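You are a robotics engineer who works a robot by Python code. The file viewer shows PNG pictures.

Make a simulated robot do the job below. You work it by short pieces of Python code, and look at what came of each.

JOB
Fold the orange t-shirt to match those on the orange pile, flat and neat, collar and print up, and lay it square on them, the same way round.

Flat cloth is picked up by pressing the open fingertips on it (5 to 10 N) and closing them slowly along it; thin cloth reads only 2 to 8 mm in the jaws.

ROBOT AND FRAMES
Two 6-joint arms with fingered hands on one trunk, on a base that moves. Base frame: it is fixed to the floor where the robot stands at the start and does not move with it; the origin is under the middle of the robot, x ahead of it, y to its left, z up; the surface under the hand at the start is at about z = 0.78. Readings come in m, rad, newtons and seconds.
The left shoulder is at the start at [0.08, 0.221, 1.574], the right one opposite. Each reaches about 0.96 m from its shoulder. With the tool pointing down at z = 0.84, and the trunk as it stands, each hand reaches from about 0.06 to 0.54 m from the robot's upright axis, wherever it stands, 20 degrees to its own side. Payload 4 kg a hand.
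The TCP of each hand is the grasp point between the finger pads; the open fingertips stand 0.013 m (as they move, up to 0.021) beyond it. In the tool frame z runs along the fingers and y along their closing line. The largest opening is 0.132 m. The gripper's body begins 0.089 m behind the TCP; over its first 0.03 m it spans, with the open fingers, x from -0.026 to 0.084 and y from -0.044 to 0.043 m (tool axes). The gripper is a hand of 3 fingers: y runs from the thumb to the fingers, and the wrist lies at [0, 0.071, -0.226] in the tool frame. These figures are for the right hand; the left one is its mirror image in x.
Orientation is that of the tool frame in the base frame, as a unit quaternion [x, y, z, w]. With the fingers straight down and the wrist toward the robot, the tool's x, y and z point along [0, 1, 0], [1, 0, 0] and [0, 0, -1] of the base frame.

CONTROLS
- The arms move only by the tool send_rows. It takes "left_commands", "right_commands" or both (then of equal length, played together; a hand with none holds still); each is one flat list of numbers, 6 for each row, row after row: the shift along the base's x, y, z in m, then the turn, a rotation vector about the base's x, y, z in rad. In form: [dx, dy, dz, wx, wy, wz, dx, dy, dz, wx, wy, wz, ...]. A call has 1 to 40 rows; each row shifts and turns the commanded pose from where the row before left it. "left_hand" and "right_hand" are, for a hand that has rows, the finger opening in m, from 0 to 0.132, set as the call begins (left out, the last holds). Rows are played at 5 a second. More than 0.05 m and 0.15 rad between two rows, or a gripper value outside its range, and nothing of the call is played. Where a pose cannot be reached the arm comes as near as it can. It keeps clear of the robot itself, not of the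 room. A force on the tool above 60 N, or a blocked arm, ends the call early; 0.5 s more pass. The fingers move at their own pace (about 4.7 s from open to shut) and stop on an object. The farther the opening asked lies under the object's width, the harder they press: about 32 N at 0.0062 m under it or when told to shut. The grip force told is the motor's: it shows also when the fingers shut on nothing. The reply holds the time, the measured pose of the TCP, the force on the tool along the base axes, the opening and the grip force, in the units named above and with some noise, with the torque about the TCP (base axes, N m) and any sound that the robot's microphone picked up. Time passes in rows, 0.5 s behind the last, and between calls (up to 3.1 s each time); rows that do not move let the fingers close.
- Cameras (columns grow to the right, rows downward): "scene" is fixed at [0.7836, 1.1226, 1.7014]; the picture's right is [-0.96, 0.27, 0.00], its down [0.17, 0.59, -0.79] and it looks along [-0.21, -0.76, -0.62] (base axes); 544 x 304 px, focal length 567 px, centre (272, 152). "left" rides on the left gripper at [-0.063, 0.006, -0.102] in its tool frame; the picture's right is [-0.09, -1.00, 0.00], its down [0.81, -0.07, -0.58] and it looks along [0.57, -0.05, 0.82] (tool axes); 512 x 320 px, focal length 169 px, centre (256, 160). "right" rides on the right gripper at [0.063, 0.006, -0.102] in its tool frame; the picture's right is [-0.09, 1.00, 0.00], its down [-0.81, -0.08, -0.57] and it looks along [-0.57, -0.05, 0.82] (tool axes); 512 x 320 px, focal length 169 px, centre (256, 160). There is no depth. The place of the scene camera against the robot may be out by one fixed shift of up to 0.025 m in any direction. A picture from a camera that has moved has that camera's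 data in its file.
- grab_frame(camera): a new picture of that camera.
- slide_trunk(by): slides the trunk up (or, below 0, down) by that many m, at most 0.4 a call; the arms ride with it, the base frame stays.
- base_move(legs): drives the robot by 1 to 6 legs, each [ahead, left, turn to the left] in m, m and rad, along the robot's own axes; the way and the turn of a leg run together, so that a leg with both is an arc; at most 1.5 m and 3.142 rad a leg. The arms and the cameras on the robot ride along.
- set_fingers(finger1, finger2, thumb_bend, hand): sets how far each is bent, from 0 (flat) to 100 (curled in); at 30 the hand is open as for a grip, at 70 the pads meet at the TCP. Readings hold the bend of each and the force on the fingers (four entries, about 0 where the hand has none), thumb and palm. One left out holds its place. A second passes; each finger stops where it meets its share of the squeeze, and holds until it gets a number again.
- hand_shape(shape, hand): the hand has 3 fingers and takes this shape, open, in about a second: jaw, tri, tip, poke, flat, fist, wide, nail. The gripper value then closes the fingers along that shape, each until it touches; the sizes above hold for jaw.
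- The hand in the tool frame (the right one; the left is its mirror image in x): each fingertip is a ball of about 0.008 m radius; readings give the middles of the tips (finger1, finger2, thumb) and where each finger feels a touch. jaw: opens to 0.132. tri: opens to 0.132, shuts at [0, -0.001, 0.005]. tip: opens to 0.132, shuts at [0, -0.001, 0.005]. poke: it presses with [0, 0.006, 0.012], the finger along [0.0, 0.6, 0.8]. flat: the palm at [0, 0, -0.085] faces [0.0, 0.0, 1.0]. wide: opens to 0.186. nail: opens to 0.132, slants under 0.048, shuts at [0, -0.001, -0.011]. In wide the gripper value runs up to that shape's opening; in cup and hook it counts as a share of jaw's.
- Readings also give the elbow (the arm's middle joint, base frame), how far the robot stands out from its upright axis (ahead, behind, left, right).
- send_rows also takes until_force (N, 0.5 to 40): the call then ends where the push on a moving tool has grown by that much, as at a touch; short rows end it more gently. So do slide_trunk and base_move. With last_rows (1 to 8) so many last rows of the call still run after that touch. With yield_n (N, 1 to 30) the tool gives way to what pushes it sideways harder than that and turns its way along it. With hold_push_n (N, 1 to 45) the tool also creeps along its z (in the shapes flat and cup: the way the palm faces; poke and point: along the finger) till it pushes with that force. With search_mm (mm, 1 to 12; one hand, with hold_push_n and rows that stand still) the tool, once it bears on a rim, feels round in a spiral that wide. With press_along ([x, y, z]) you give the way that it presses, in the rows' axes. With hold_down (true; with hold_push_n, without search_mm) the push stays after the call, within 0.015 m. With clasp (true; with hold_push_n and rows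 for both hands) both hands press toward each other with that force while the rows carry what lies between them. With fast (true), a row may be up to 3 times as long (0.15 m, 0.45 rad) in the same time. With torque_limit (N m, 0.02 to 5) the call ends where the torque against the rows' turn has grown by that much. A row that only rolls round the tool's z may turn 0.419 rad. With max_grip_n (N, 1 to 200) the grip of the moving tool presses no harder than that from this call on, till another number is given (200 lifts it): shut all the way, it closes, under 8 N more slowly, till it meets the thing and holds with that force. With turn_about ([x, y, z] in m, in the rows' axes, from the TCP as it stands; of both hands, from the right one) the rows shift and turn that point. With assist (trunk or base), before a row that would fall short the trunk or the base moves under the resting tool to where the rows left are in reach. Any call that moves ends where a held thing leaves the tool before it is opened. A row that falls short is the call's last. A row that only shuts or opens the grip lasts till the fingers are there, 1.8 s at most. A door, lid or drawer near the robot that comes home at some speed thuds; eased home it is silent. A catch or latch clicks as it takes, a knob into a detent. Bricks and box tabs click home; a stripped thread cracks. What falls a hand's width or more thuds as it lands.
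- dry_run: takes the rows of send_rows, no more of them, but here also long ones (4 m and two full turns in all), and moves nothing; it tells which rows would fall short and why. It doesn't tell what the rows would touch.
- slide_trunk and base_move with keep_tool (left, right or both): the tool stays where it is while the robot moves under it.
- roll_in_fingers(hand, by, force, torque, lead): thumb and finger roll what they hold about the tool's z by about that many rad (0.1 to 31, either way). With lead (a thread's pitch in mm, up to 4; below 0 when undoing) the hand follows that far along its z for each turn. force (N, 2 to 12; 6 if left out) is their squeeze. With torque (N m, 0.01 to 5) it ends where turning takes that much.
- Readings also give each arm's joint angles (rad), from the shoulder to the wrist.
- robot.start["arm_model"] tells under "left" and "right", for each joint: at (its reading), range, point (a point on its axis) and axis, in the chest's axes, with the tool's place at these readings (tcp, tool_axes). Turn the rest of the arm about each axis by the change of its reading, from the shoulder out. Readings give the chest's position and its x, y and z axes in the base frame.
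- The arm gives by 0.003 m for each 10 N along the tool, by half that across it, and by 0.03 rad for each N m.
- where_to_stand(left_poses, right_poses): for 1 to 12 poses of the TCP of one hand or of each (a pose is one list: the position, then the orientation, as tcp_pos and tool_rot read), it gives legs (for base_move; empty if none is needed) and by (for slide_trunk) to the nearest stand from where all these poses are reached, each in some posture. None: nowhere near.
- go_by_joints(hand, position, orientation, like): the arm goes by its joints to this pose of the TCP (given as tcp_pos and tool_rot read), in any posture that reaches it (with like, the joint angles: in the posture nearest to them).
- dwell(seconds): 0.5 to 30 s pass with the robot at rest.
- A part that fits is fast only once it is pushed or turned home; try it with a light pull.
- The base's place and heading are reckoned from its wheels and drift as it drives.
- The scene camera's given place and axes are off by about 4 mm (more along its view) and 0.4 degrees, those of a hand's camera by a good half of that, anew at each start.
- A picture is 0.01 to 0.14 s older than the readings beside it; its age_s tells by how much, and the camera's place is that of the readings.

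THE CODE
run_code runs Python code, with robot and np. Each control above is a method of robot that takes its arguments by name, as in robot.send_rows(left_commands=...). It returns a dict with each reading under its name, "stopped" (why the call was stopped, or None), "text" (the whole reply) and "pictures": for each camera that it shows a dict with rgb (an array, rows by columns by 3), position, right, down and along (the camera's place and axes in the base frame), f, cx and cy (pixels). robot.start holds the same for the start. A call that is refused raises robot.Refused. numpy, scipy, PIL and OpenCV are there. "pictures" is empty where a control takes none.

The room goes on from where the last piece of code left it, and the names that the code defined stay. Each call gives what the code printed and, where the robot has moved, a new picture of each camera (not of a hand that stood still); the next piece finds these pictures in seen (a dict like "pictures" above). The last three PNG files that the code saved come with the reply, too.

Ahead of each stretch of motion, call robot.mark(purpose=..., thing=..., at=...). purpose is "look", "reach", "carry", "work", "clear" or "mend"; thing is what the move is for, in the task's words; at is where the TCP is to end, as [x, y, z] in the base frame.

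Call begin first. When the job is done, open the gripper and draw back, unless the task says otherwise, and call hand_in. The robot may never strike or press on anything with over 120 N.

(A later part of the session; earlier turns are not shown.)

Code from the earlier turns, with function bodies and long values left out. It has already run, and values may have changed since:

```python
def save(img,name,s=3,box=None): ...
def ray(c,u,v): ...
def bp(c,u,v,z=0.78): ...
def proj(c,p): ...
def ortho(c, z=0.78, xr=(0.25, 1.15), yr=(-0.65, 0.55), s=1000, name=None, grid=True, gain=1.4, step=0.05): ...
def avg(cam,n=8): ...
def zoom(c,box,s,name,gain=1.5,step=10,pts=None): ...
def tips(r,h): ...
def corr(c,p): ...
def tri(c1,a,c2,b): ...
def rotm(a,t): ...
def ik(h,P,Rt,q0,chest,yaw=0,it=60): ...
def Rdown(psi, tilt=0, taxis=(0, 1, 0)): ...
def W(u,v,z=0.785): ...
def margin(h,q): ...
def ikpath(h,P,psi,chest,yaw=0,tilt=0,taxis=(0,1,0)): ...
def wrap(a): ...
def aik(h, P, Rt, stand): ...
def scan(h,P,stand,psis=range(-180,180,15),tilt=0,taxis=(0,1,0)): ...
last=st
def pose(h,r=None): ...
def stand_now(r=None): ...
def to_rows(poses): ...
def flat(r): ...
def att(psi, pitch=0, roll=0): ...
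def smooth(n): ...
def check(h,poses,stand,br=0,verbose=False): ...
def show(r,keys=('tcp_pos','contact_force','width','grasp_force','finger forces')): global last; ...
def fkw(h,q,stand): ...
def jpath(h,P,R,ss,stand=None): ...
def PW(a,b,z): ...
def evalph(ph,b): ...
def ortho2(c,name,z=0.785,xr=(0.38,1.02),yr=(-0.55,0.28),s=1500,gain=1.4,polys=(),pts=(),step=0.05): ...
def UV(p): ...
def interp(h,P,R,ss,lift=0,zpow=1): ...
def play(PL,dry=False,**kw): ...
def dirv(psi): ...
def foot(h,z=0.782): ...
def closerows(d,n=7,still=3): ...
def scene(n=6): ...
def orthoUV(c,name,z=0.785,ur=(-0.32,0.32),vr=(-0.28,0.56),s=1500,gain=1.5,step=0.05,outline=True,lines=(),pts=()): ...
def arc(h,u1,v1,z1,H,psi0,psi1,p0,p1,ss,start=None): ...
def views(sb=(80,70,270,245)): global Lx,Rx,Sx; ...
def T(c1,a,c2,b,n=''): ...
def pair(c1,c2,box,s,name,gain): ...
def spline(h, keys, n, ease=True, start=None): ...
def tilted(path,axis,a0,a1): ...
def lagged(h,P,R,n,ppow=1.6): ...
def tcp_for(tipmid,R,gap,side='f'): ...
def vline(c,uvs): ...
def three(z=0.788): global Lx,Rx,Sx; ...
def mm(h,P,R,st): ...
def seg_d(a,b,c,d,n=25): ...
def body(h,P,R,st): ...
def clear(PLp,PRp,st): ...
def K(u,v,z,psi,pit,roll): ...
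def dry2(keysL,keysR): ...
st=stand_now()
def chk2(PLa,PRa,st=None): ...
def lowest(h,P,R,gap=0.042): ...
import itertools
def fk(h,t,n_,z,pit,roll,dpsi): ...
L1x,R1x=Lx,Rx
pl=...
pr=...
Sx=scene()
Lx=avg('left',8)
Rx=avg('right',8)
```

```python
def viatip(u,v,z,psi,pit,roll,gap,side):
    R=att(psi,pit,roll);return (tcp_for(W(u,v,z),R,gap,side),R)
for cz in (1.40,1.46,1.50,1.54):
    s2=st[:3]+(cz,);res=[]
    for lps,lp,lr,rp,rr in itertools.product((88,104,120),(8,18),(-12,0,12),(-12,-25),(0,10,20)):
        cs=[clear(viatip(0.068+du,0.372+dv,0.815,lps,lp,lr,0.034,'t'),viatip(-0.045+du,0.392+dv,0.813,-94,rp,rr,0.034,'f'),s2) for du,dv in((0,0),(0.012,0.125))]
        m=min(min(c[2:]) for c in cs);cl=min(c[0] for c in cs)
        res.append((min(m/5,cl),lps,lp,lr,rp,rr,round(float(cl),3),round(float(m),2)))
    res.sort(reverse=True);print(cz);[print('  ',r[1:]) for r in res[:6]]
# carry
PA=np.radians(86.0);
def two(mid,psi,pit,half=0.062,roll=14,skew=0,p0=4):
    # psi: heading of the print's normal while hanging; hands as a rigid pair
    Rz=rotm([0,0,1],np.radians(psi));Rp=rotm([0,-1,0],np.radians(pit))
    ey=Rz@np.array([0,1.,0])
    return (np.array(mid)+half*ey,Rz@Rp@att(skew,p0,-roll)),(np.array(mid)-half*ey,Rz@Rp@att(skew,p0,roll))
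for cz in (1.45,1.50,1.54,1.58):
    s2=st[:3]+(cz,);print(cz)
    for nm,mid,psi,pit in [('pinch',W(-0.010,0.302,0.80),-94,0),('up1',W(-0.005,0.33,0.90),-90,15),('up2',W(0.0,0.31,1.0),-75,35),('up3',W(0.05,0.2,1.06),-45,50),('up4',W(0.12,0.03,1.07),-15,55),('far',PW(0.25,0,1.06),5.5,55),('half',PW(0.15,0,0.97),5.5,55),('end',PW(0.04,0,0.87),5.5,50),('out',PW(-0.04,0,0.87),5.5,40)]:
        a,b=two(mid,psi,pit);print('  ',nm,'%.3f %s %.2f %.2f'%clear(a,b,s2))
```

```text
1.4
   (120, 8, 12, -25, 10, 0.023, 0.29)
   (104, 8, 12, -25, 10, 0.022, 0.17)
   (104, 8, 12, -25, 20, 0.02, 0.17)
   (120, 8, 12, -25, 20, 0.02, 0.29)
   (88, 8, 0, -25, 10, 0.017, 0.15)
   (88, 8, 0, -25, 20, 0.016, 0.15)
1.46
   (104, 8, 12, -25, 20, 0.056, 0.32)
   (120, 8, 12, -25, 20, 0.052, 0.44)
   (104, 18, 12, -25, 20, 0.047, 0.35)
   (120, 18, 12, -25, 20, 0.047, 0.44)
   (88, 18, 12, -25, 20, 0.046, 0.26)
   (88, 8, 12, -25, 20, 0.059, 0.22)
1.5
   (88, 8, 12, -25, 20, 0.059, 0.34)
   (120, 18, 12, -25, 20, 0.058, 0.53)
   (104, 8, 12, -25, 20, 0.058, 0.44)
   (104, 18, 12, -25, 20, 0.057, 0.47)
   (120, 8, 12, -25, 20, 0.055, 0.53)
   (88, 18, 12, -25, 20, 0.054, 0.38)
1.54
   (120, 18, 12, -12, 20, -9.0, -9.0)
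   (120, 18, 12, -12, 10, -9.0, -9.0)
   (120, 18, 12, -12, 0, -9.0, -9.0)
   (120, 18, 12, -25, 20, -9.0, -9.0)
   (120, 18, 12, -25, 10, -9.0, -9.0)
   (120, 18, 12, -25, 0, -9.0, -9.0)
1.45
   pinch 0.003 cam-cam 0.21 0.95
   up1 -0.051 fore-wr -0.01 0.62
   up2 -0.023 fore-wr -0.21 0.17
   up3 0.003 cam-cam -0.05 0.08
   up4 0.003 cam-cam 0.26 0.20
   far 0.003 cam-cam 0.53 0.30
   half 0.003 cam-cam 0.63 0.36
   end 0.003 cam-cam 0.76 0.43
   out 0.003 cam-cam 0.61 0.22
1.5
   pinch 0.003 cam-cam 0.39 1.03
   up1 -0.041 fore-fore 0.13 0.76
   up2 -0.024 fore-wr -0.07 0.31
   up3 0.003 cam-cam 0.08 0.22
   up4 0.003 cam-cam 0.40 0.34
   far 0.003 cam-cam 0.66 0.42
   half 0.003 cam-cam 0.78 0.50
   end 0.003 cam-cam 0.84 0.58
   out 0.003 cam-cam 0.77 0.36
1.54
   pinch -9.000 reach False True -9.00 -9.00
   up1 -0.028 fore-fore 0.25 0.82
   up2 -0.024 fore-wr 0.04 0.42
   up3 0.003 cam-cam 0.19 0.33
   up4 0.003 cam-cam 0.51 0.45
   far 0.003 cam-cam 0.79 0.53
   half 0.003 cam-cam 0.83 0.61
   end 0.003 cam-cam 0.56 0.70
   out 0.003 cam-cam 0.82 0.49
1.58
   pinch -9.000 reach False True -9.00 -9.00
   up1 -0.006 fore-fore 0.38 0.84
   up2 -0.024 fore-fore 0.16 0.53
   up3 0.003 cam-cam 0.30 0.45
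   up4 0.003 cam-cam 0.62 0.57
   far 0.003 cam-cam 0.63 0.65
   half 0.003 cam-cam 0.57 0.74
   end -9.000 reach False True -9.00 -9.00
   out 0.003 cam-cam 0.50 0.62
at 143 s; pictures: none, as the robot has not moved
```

```python
def tipkey(t,u,v,z,psi,pit,roll,gap,side):
    P,R=viatip(u,v,z,psi,pit,roll,gap,side);return (t,*UV(P),P[2],psi,pit,roll)
gL=0.05;gR=0.043
aL=spline('left',[(0,0,0,0,104,0,0),tipkey(0.6,0.074,0.360,0.838,104,16,10,gL,'t'),tipkey(1,0.074,0.367,0.816,104,20,12,gL,'t')],9)
aR=spline('right',[(0,0,0,0,-92,1.5,4),tipkey(0.6,-0.042,0.358,0.838,-94,-19,10,gR,'f'),tipkey(1,-0.037,0.388,0.813,-94,-25,12,gR,'f')],9)
chk2(aL,aR)
sL=spline('left',[(0,0,0,0,104,20,12),tipkey(0.3,0.079,0.41,0.816,104,18,12,gL,'t'),tipkey(0.6,0.085,0.45,0.812,104,14,12,gL,'t'),tipkey(0.85,0.089,0.485,0.804,104,9,12,gL,'t'),tipkey(1,0.091,0.503,0.806,104,6,12,gL,'t')],12,start=aL[-1])
sR=spline('right',[(0,0,0,0,-94,-25,12),tipkey(0.3,-0.037,0.43,0.814,-94,-25,12,gR,'f'),tipkey(0.6,-0.038,0.47,0.811,-94,-25,12,gR,'f'),tipkey(0.85,-0.039,0.505,0.803,-94,-25,12,gR,'f'),tipkey(1,-0.040,0.524,0.805,-94,-25,12,gR,'f')],12,start=aR[-1])
chk2(sL,sR)
print(UV(sL[-1][0]),UV(sR[-1][0]))
play({'left':aL+sL[1:],'right':aR+sR[1:]},dry=True)
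```

```text
clear min 0.033 fore-wr at 7 | margins L 0.24 R 0.55
   L max step 0.006 m 0.075 rad
   R max step 0.027 m 0.084 rad
clear min 0.025 fore-wr at 7 | margins L 0.19 R 0.84
   L max step 0.015 m 0.034 rad
   R max step 0.015 m 0.000 rad
[0.0858 0.535 ] [-0.0378  0.5486]
every row is in reach
left fingertips at the last pose, as now bent (base frame): [[0.794, 0.272, 0.807], [0.771, 0.266, 0.813], [0.795, 0.219, 0.806]]
right fingertips at the last pose, as now bent (base frame): [[0.676, 0.224, 0.808], [0.653, 0.227, 0.802], [0.668, 0.279, 0.832]]
at 143 s; pictures: scene
```

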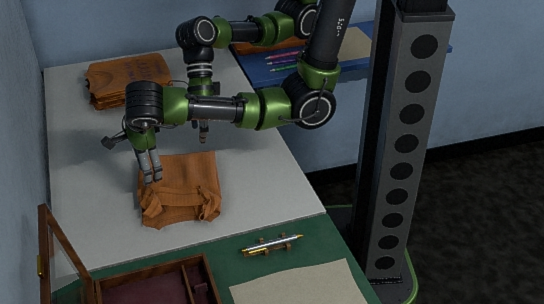

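```python
print('box bottom corner',bp(R1x,160,94,0.78),'left cam',bp(L1x,108,180,0.78),bp(L1x,48,50,0.78))
T(R1x,(133,97),Sx,(205,255),'box top corner')
robot.mark(purpose='mend',thing='turned-back hem of the orange t-shirt',at=list((sL[-1][0]+sR[-1][0])/2))
play({'left':aL,'right':aR},left_hand=gL,right_hand=gR)
print([np.r_[UV(p),p[2]] for p in tips(last,'left')],[np.r_[UV(p),p[2]] for p in tips(last,'right')])
views()
```

```text
box bottom corner [0.7    0.3209 0.78  ] left cam [0.748  0.3401 0.78  ] [0.8427 0.3384 0.78  ]
box top corner uv [0.0011 0.6194] z 0.8101 err 0.0040
t 145.3 stopped: None | base [0.2243, -0.0563, -0.193] chest [0.2254, -0.0557, 1.4003]
   left tcp_pos=[0.7816, 0.1042, 0.8309] contact_force=[-0.7, -0.5, -0.3] width=0.049 grasp_force=0.0 finger forces=[0.1, 0.0, 0.1, 0.0, 0.0, 0.0]
   right tcp_pos=[0.6764, 0.1142, 0.8301] contact_force=[-0.7, -1.2, -0.4] width=0.0421 grasp_force=0.0 finger forces=[0.0, 0.0, 0.1, 0.0, 0.1, 0.0]
[array([0.0742, 0.4313, 0.8343]), array([0.0521, 0.4252, 0.8409]), array([0.0741, 0.3656, 0.8157])] [array([-0.0254,  0.3856,  0.8163]), array([-0.0479,  0.3899,  0.8092]), array([-0.0291,  0.4417,  0.8392])]
at 145 s; pictures: scene, right, left, a.png, b.png, c.png
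```

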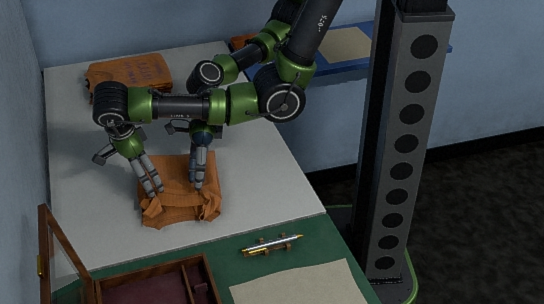

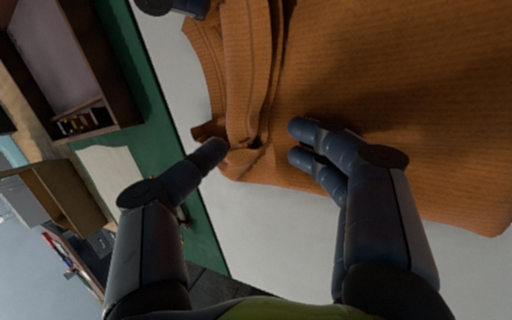

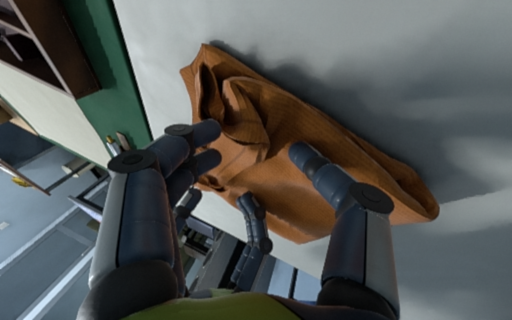

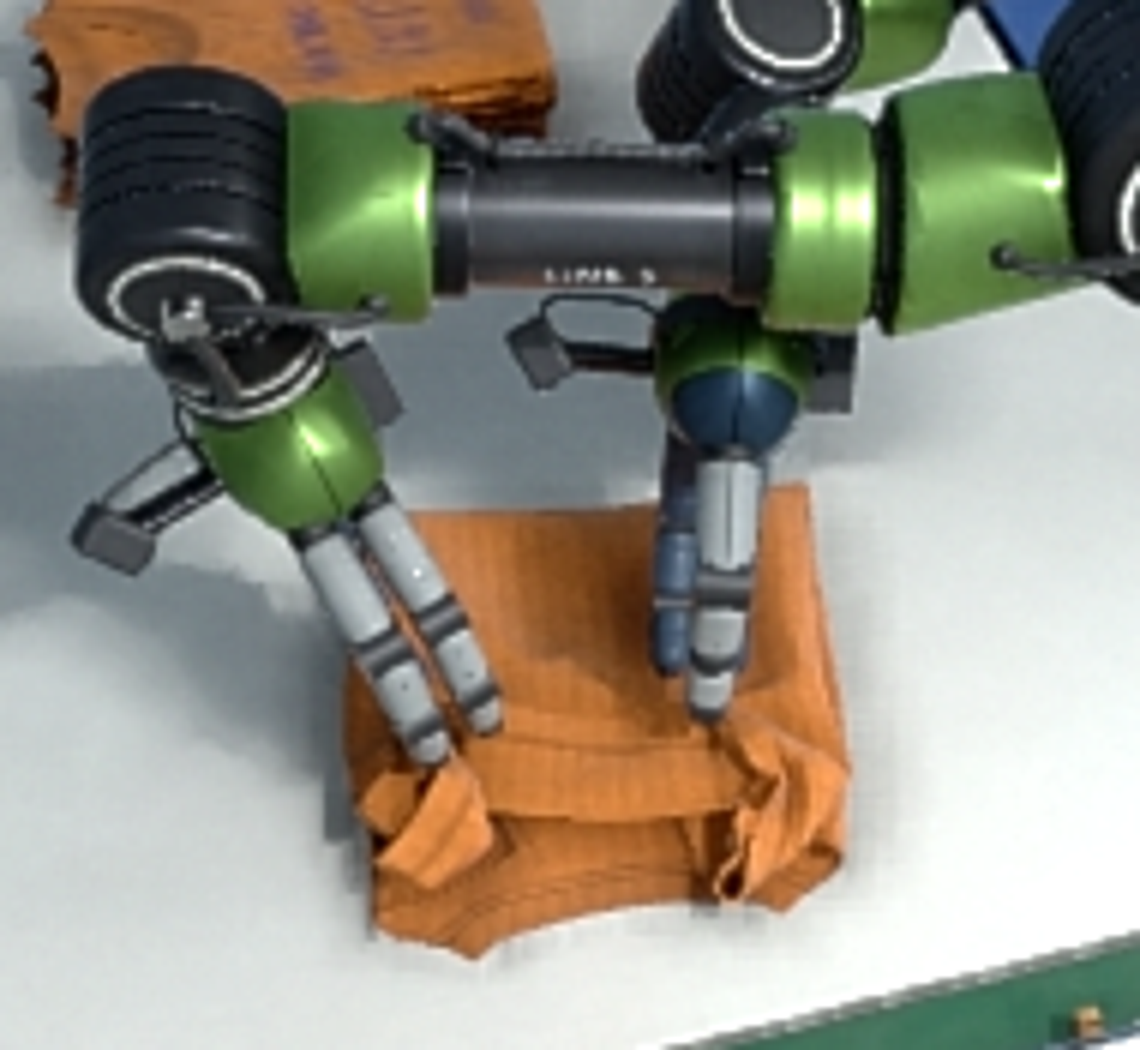

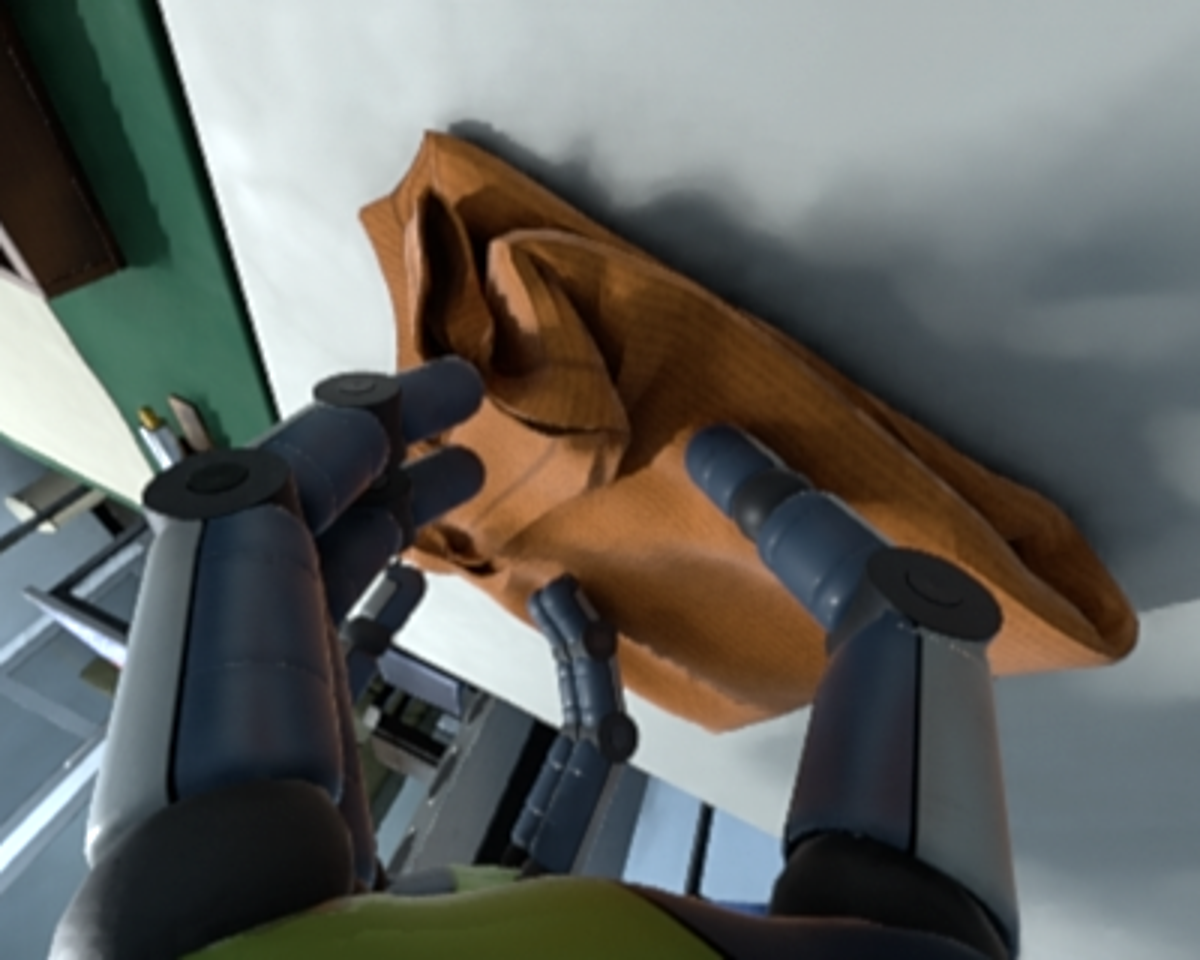

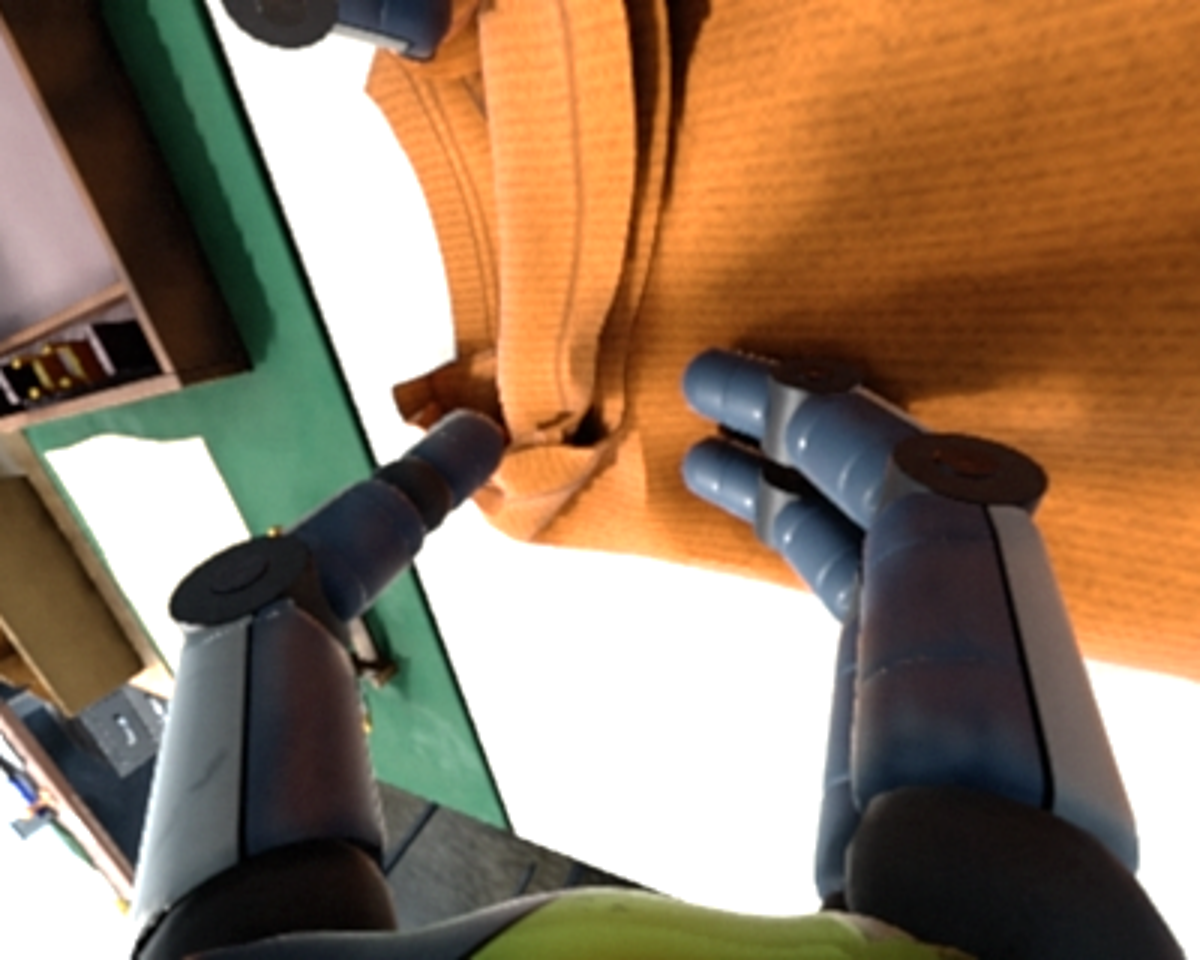

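```python
sL=spline('left',[(0,0,0,0,104,20,12),tipkey(0.3,0.078,0.408,0.815,104,18,12,gL,'t'),tipkey(0.6,0.084,0.448,0.812,104,14,12,gL,'t'),tipkey(0.85,0.088,0.482,0.804,104,9,12,gL,'t'),tipkey(1,0.090,0.498,0.805,104,6,12,gL,'t')],12)
sR=spline('right',[(0,0,0,0,-94,-25,12),tipkey(0.15,-0.036,0.405,0.810,-94,-25,11,gR,'f'),tipkey(0.35,-0.036,0.435,0.811,-94,-25,10,gR,'f'),tipkey(0.6,-0.038,0.47,0.810,-94,-25,10,gR,'f'),tipkey(0.85,-0.039,0.505,0.803,-94,-25,10,gR,'f'),tipkey(1,-0.040,0.522,0.804,-94,-25,10,gR,'f')],12)
chk2(sL,sR)
play({'left':sL,'right':sR},dry=True)
play({'left':sL,'right':sR})
print([np.r_[UV(p),p[2]] for p in tips(last,'left')],[np.r_[UV(p),p[2]] for p in tips(last,'right')])
views()
```

```text
clear min 0.025 fore-wr at 7 | margins L 0.19 R 0.85
   L max step 0.015 m 0.034 rad
   R max step 0.015 m 0.009 rad
every row is in reach
left fingertips at the last pose, as now bent (base frame): [[0.79, 0.275, 0.807], [0.768, 0.269, 0.813], [0.795, 0.207, 0.804]]
right fingertips at the last pose, as now bent (base frame): [[0.677, 0.223, 0.806], [0.653, 0.225, 0.801], [0.669, 0.278, 0.831]]
t 148.3 stopped: None | base [0.2243, -0.0563, -0.193] chest [0.2254, -0.0547, 1.4003]
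   left tcp_pos=[0.7883, 0.2391, 0.8119] contact_force=[-1.7, -0.3, -0.3] width=0.0501 grasp_force=0.1 finger forces=[0.0, 0.0, 0.0, 0.0, 0.1, 0.1]
   right tcp_pos=[0.6656, 0.2483, 0.8204] contact_force=[-0.9, -1.5, -0.8] width=0.0428 grasp_force=0.0 finger forces=[0.0, 0.0, 0.1, 0.0, 0.0, 0.0]
[array([0.0888, 0.5654, 0.8072]), array([0.0664, 0.5608, 0.814 ]), array([0.0898, 0.4972, 0.8044])] [array([-0.0282,  0.5202,  0.8063]), array([-0.0513,  0.5259,  0.8017]), array([-0.0317,  0.5762,  0.8295])]
at 148 s; pictures: scene, right, left, a.png, b.png, c.png
```

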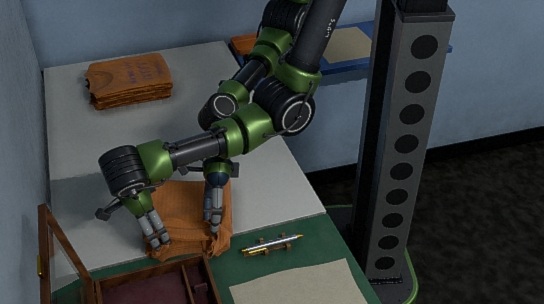

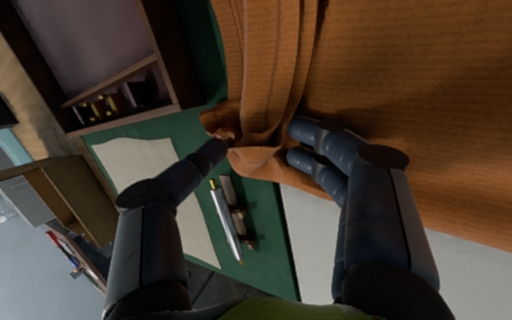

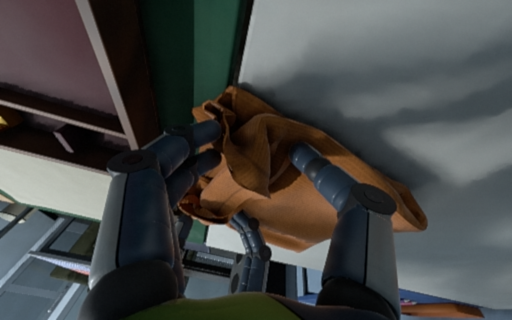

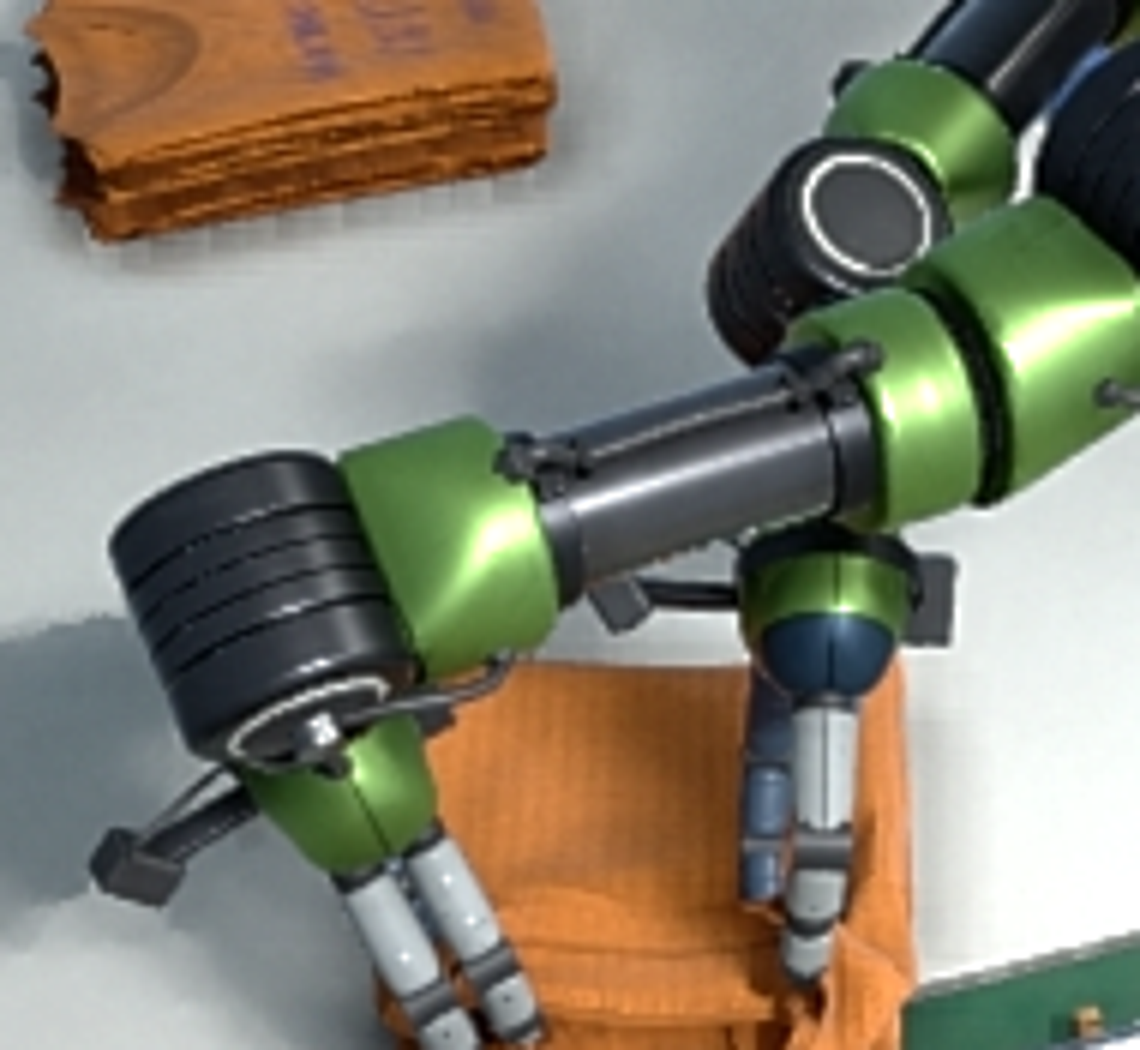

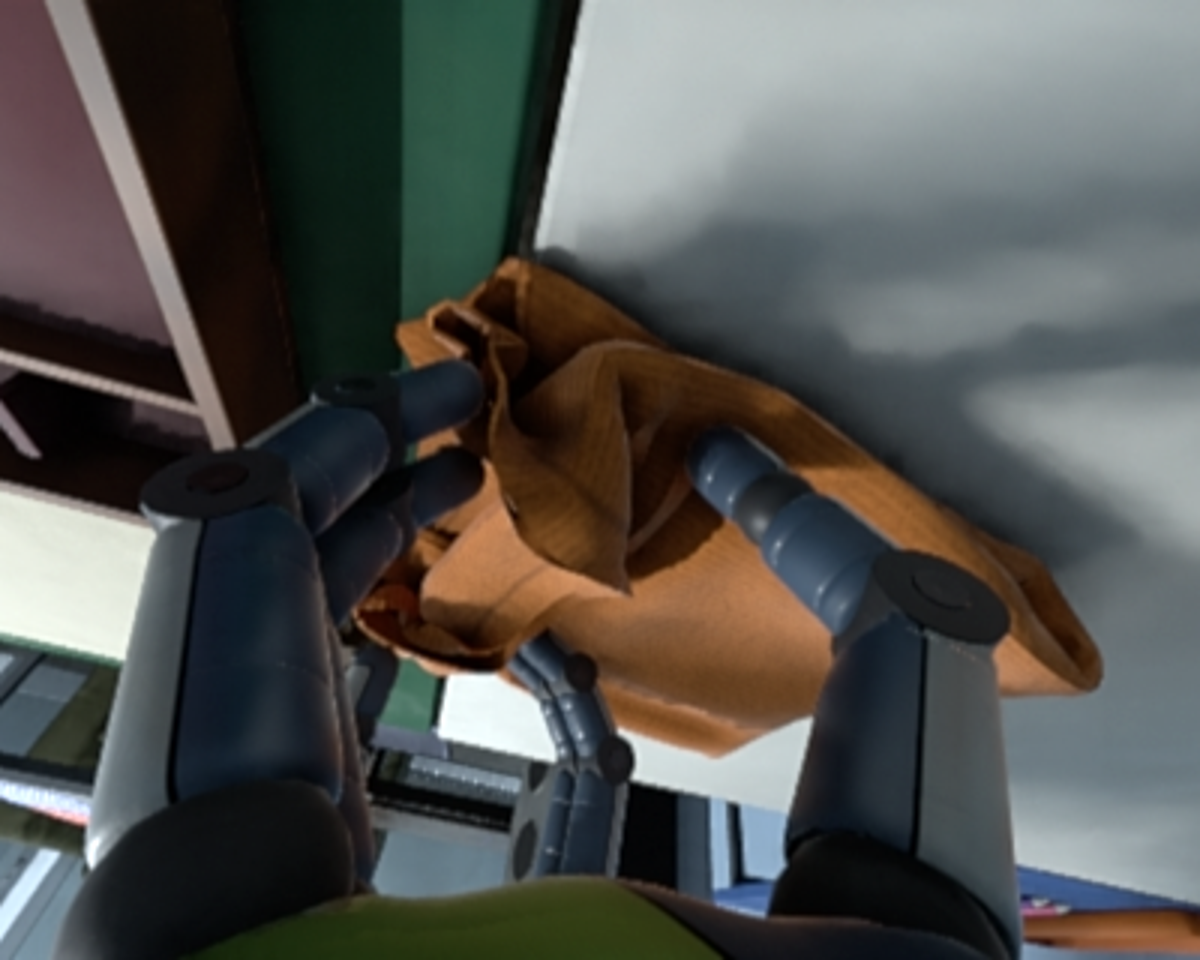

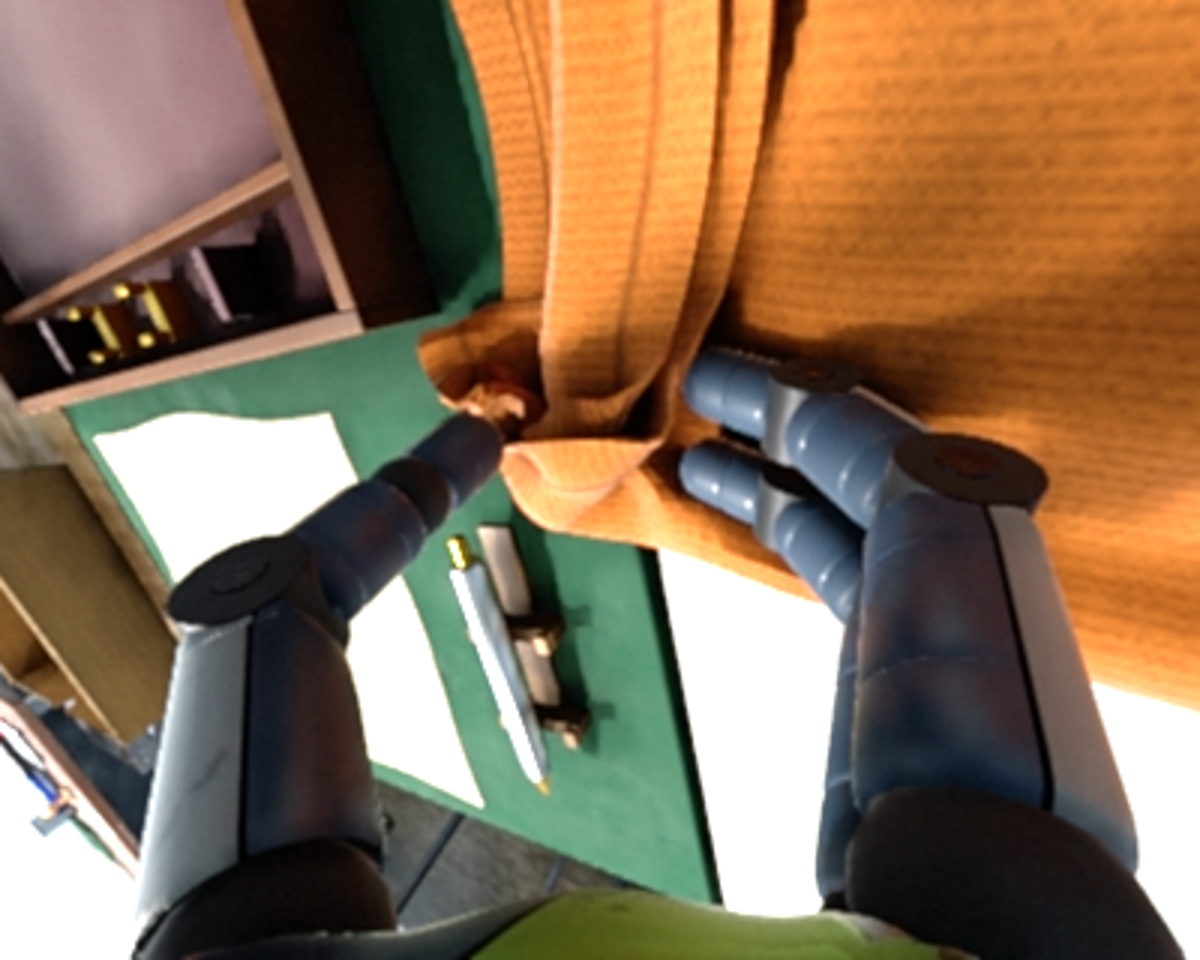

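```python
Sx=scene();Lx=avg('left',8);Rx=avg('right',8)
orthoUV(Sx,'a.png',z=0.80,ur=(-0.25,0.2),vr=(0.25,0.7),s=2400,gain=1.8,step=0.02,outline=False)
zoom(Lx,(170,70,440,260),4,'b.png',step=10,gain=1.6)
zoom(Rx,(180,20,380,200),5,'c.png',step=10,gain=2.0)
L2x,R2x=Lx,Rx
for cz in (1.44,1.50,1.56):
    s2=st[:3]+(cz,);print(cz)
    for u0 in(-0.01,-0.07):
      for v0 in(0.30,0.22,0.14):
        print('  u %.2f v %.2f '%(u0,v0),' | '.join('%d: '%ps+'%.3f %s %.2f %.2f'%clear(*two(W(u0,v0,0.80),ps,0,roll=15),s2) for ps in(-100,-85,-70)))
```

```text
1.44
  u -0.01 v 0.30  -100: -0.009 fore-fore 0.21 0.79 | -85: 0.007 cam-cam 0.12 0.93 | -70: 0.007 cam-cam 0.03 0.75
  u -0.01 v 0.22  -100: 0.007 cam-cam 0.25 0.97 | -85: 0.007 cam-cam 0.16 0.83 | -70: 0.007 cam-cam 0.06 0.62
  u -0.01 v 0.14  -100: -9.000 reach False True -9.00 -9.00 | -85: -9.000 reach False True -9.00 -9.00 | -70: -9.000 reach False True -9.00 -9.00
  u -0.07 v 0.30  -100: -0.008 fore-wr 0.11 0.66 | -85: 0.007 cam-cam 0.02 0.92 | -70: 0.007 cam-cam -0.06 0.78
  u -0.07 v 0.22  -100: 0.007 cam-cam 0.11 0.83 | -85: 0.007 cam-cam 0.02 0.82 | -70: 0.007 cam-cam -0.07 0.65
  u -0.07 v 0.14  -100: 0.007 cam-cam 0.20 0.76 | -85: 0.007 cam-cam 0.10 0.73 | -70: 0.007 cam-cam 0.00 0.50
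1.5
  u -0.01 v 0.30  -100: 0.007 cam-cam 0.43 0.87 | -85: 0.007 cam-cam 0.35 1.08 | -70: 0.007 cam-cam 0.26 0.90
  u -0.01 v 0.22  -100: -9.000 reach False True -9.00 -9.00 | -85: -9.000 reach False True -9.00 -9.00 | -70: -9.000 reach False True -9.00 -9.00
  u -0.01 v 0.14  -100: -9.000 reach False True -9.00 -9.00 | -85: -9.000 reach False True -9.00 -9.00 | -70: -9.000 reach False True -9.00 -9.00
  u -0.07 v 0.30  -100: 0.007 cam-cam 0.29 0.72 | -85: 0.007 cam-cam 0.20 0.99 | -70: 0.007 cam-cam 0.13 0.93
  u -0.07 v 0.22  -100: 0.007 cam-cam 0.33 0.98 | -85: 0.007 cam-cam 0.24 0.99 | -70: 0.007 cam-cam 0.15 0.79
  u -0.07 v 0.14  -100: -9.000 reach False True -9.00 -9.00 | -85: -9.000 reach False True -9.00 -9.00 | -70: -9.000 reach False True -9.00 -9.00
1.56
  u -0.01 v 0.30  -100: -9.000 reach False True -9.00 -9.00 | -85: -9.000 reach False True -9.00 -9.00 | -70: -9.000 reach False True -9.00 -9.00
  u -0.01 v 0.22  -100: -9.000 reach False True -9.00 -9.00 | -85: -9.000 reach False True -9.00 -9.00 | -70: -9.000 reach False True -9.00 -9.00
  u -0.01 v 0.14  -100: -9.000 reach False True -9.00 -9.00 | -85: -9.000 reach False True -9.00 -9.00 | -70: -9.000 reach False True -9.00 -9.00
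  u -0.07 v 0.30  -100: 0.007 cam-cam 0.51 0.82 | -85: 0.007 cam-cam 0.47 0.99 | -70: 0.007 cam-cam 0.39 1.08
  u -0.07 v 0.22  -100: -9.000 reach False True -9.00 -9.00 | -85: -9.000 reach False True -9.00 -9.00 | -70: -9.000 reach False True -9.00 -9.00
  u -0.07 v 0.14  -100: -9.000 reach False True -9.00 -9.00 | -85: -9.000 reach False True -9.00 -9.00 | -70: -9.000 reach False True -9.00 -9.00
at 148 s; pictures: a.png, b.png, c.png
```

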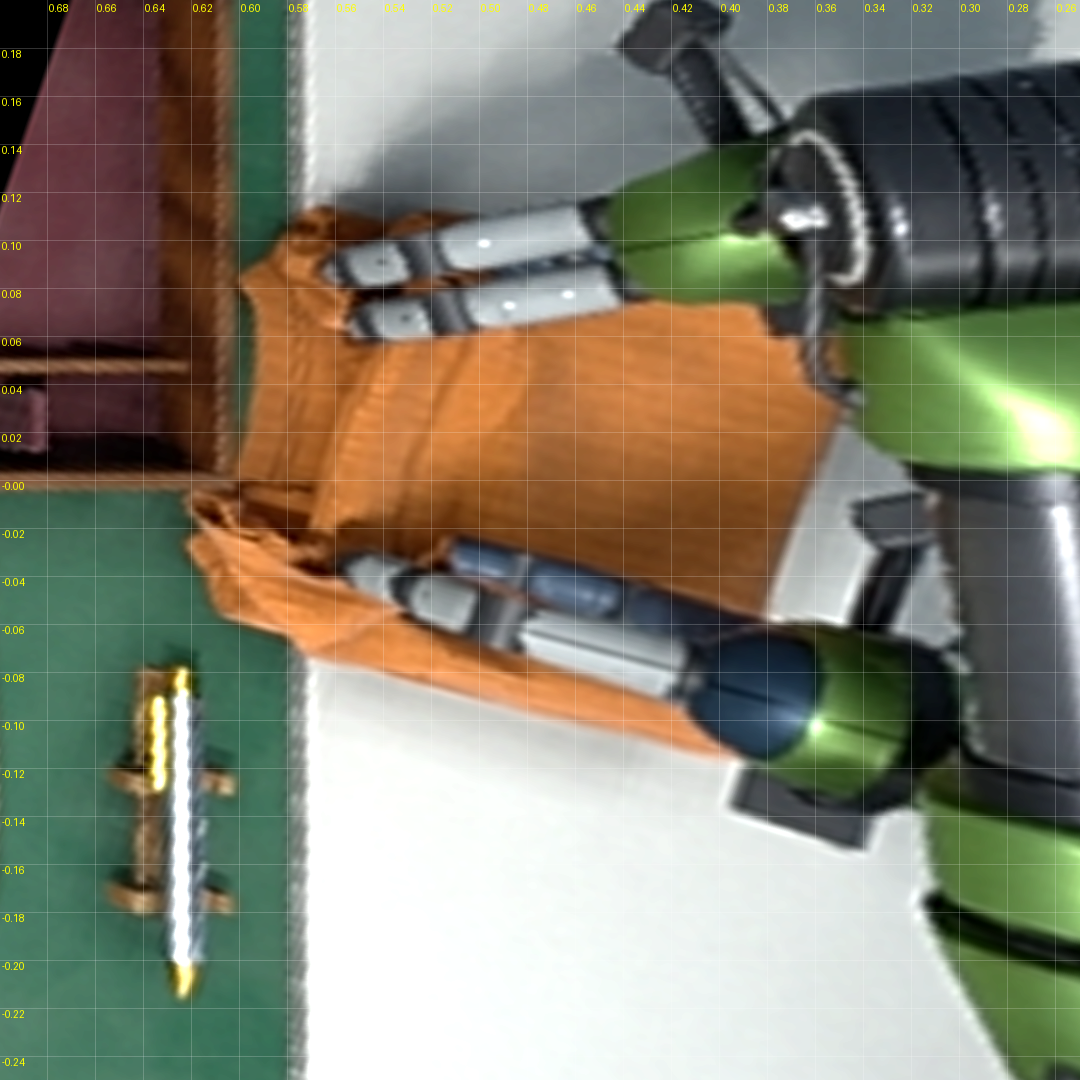

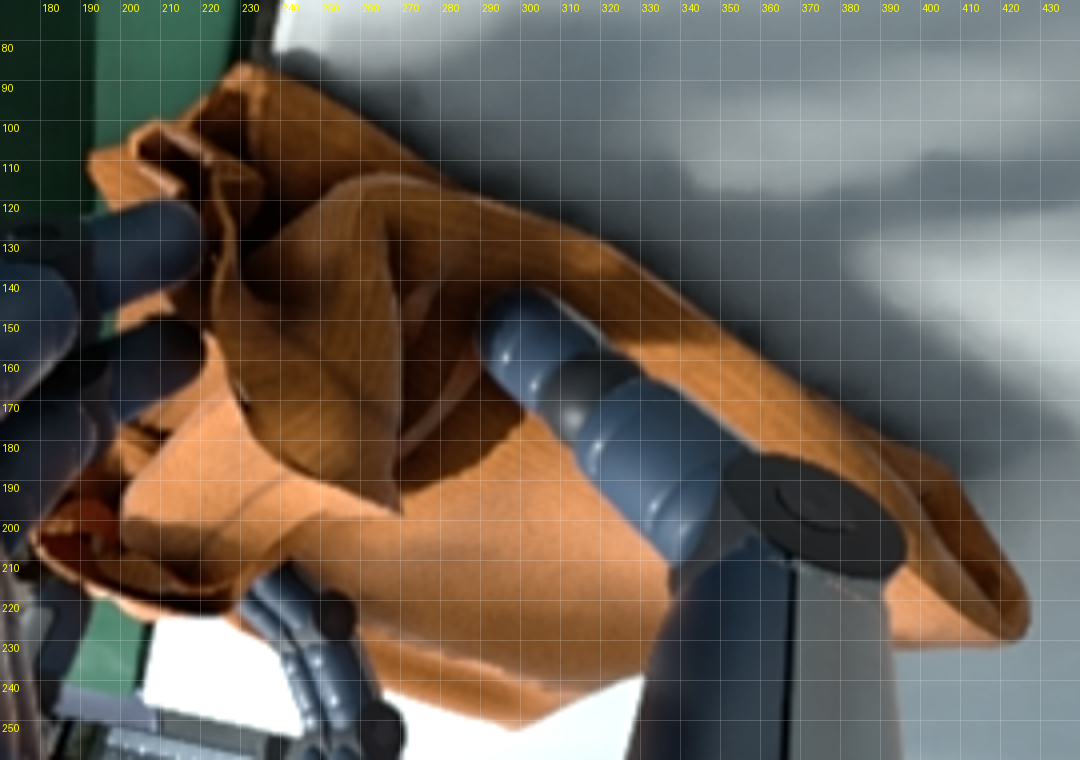

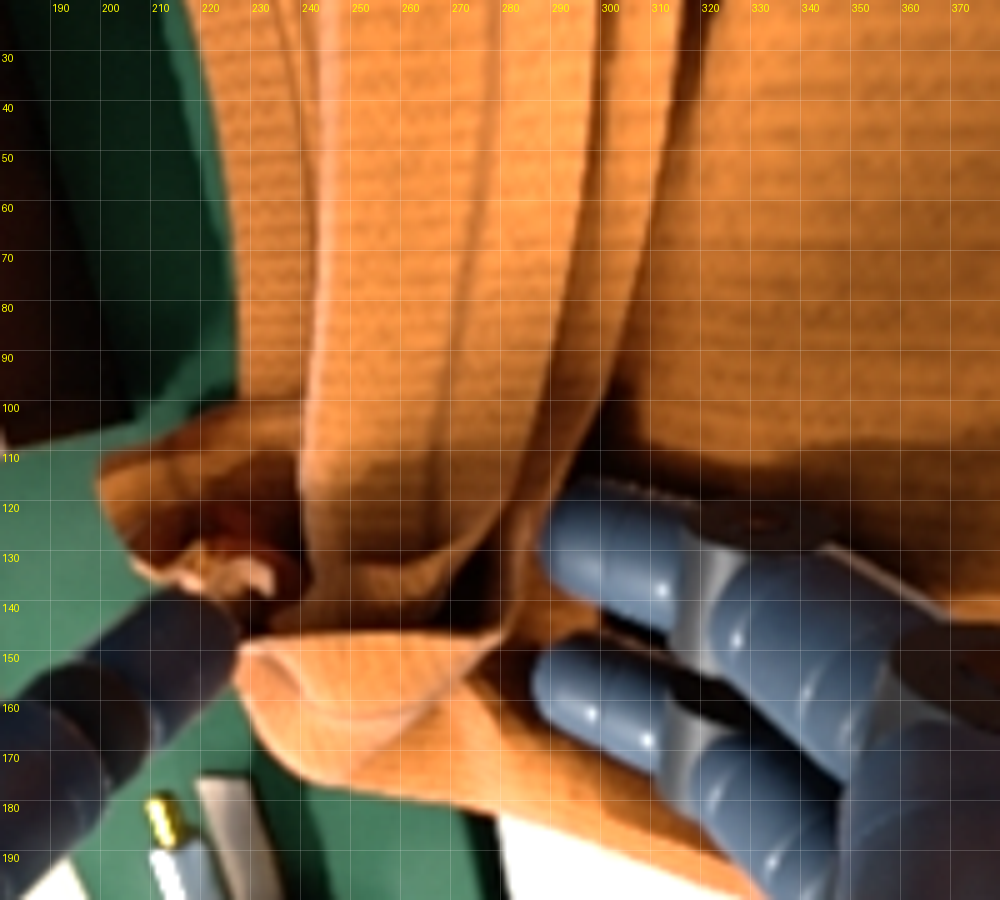

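```python
def rigid2(c0,c1,dang,n,dz=0,ease=True):
    out={}
    for h in('left','right'):
        P,R=pose(h);path=[]
        for s in (smooth(n) if ease else np.linspace(0,1,n+1)):
            Rz=rotm([0,0,1],np.radians(dang)*s)
            p=c0+(c1-c0)*s+Rz@(P-c0);p[2]=P[2]+dz*min(1,s*8)
            path.append((p,Rz@R))
        out[h]=path
    return out
PP=rigid2(W(0.025,0.51,0.8),W(-0.012,0.375,0.8),9,13,dz=-0.0015)
chk2(PP['left'],PP['right']);play(PP,dry=True)
```

```text
clear min 0.025 fore-wr at 0 | margins L 0.20 R 0.85
   L max step 0.013 m 0.015 rad
   R max step 0.015 m 0.015 rad
every row is in reach
left fingertips at the last pose, as now bent (base frame): [[0.751, 0.147, 0.805], [0.73, 0.137, 0.811], [0.768, 0.08, 0.804]]
right fingertips at the last pose, as now bent (base frame): [[0.648, 0.077, 0.805], [0.624, 0.076, 0.8], [0.631, 0.131, 0.829]]
at 148 s; pictures: scene
```

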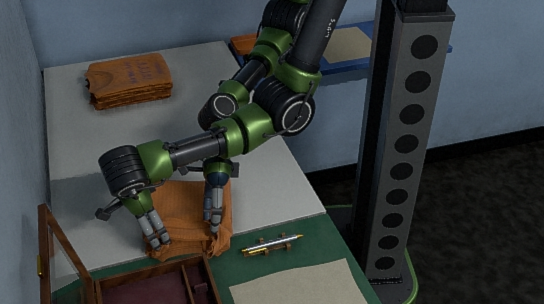

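```python
robot.mark(purpose='mend',thing='folded orange t-shirt, slid back onto the table',at=list(W(-0.012,0.40,0.815)))
play({h:PP[h][:7] for h in PP})
views(sb=(90,110,280,280))
```

```text
t 150.3 stopped: None | base [0.2243, -0.0563, -0.193] chest [0.2252, -0.055, 1.4003]
   left tcp_pos=[0.7732, 0.1819, 0.81] contact_force=[-1.0, 1.3, 0.1] width=0.049 grasp_force=0.0 finger forces=[0.0, 0.1, 0.0, 0.0, 0.0, 0.0]
   right tcp_pos=[0.6503, 0.1828, 0.8198] contact_force=[0.0, -0.1, -0.4] width=0.0428 grasp_force=0.1 finger forces=[0.0, 0.0, 0.0, 0.1, 0.0, 0.0]
at 150 s; pictures: scene, right, left, a.png, b.png, c.png
```

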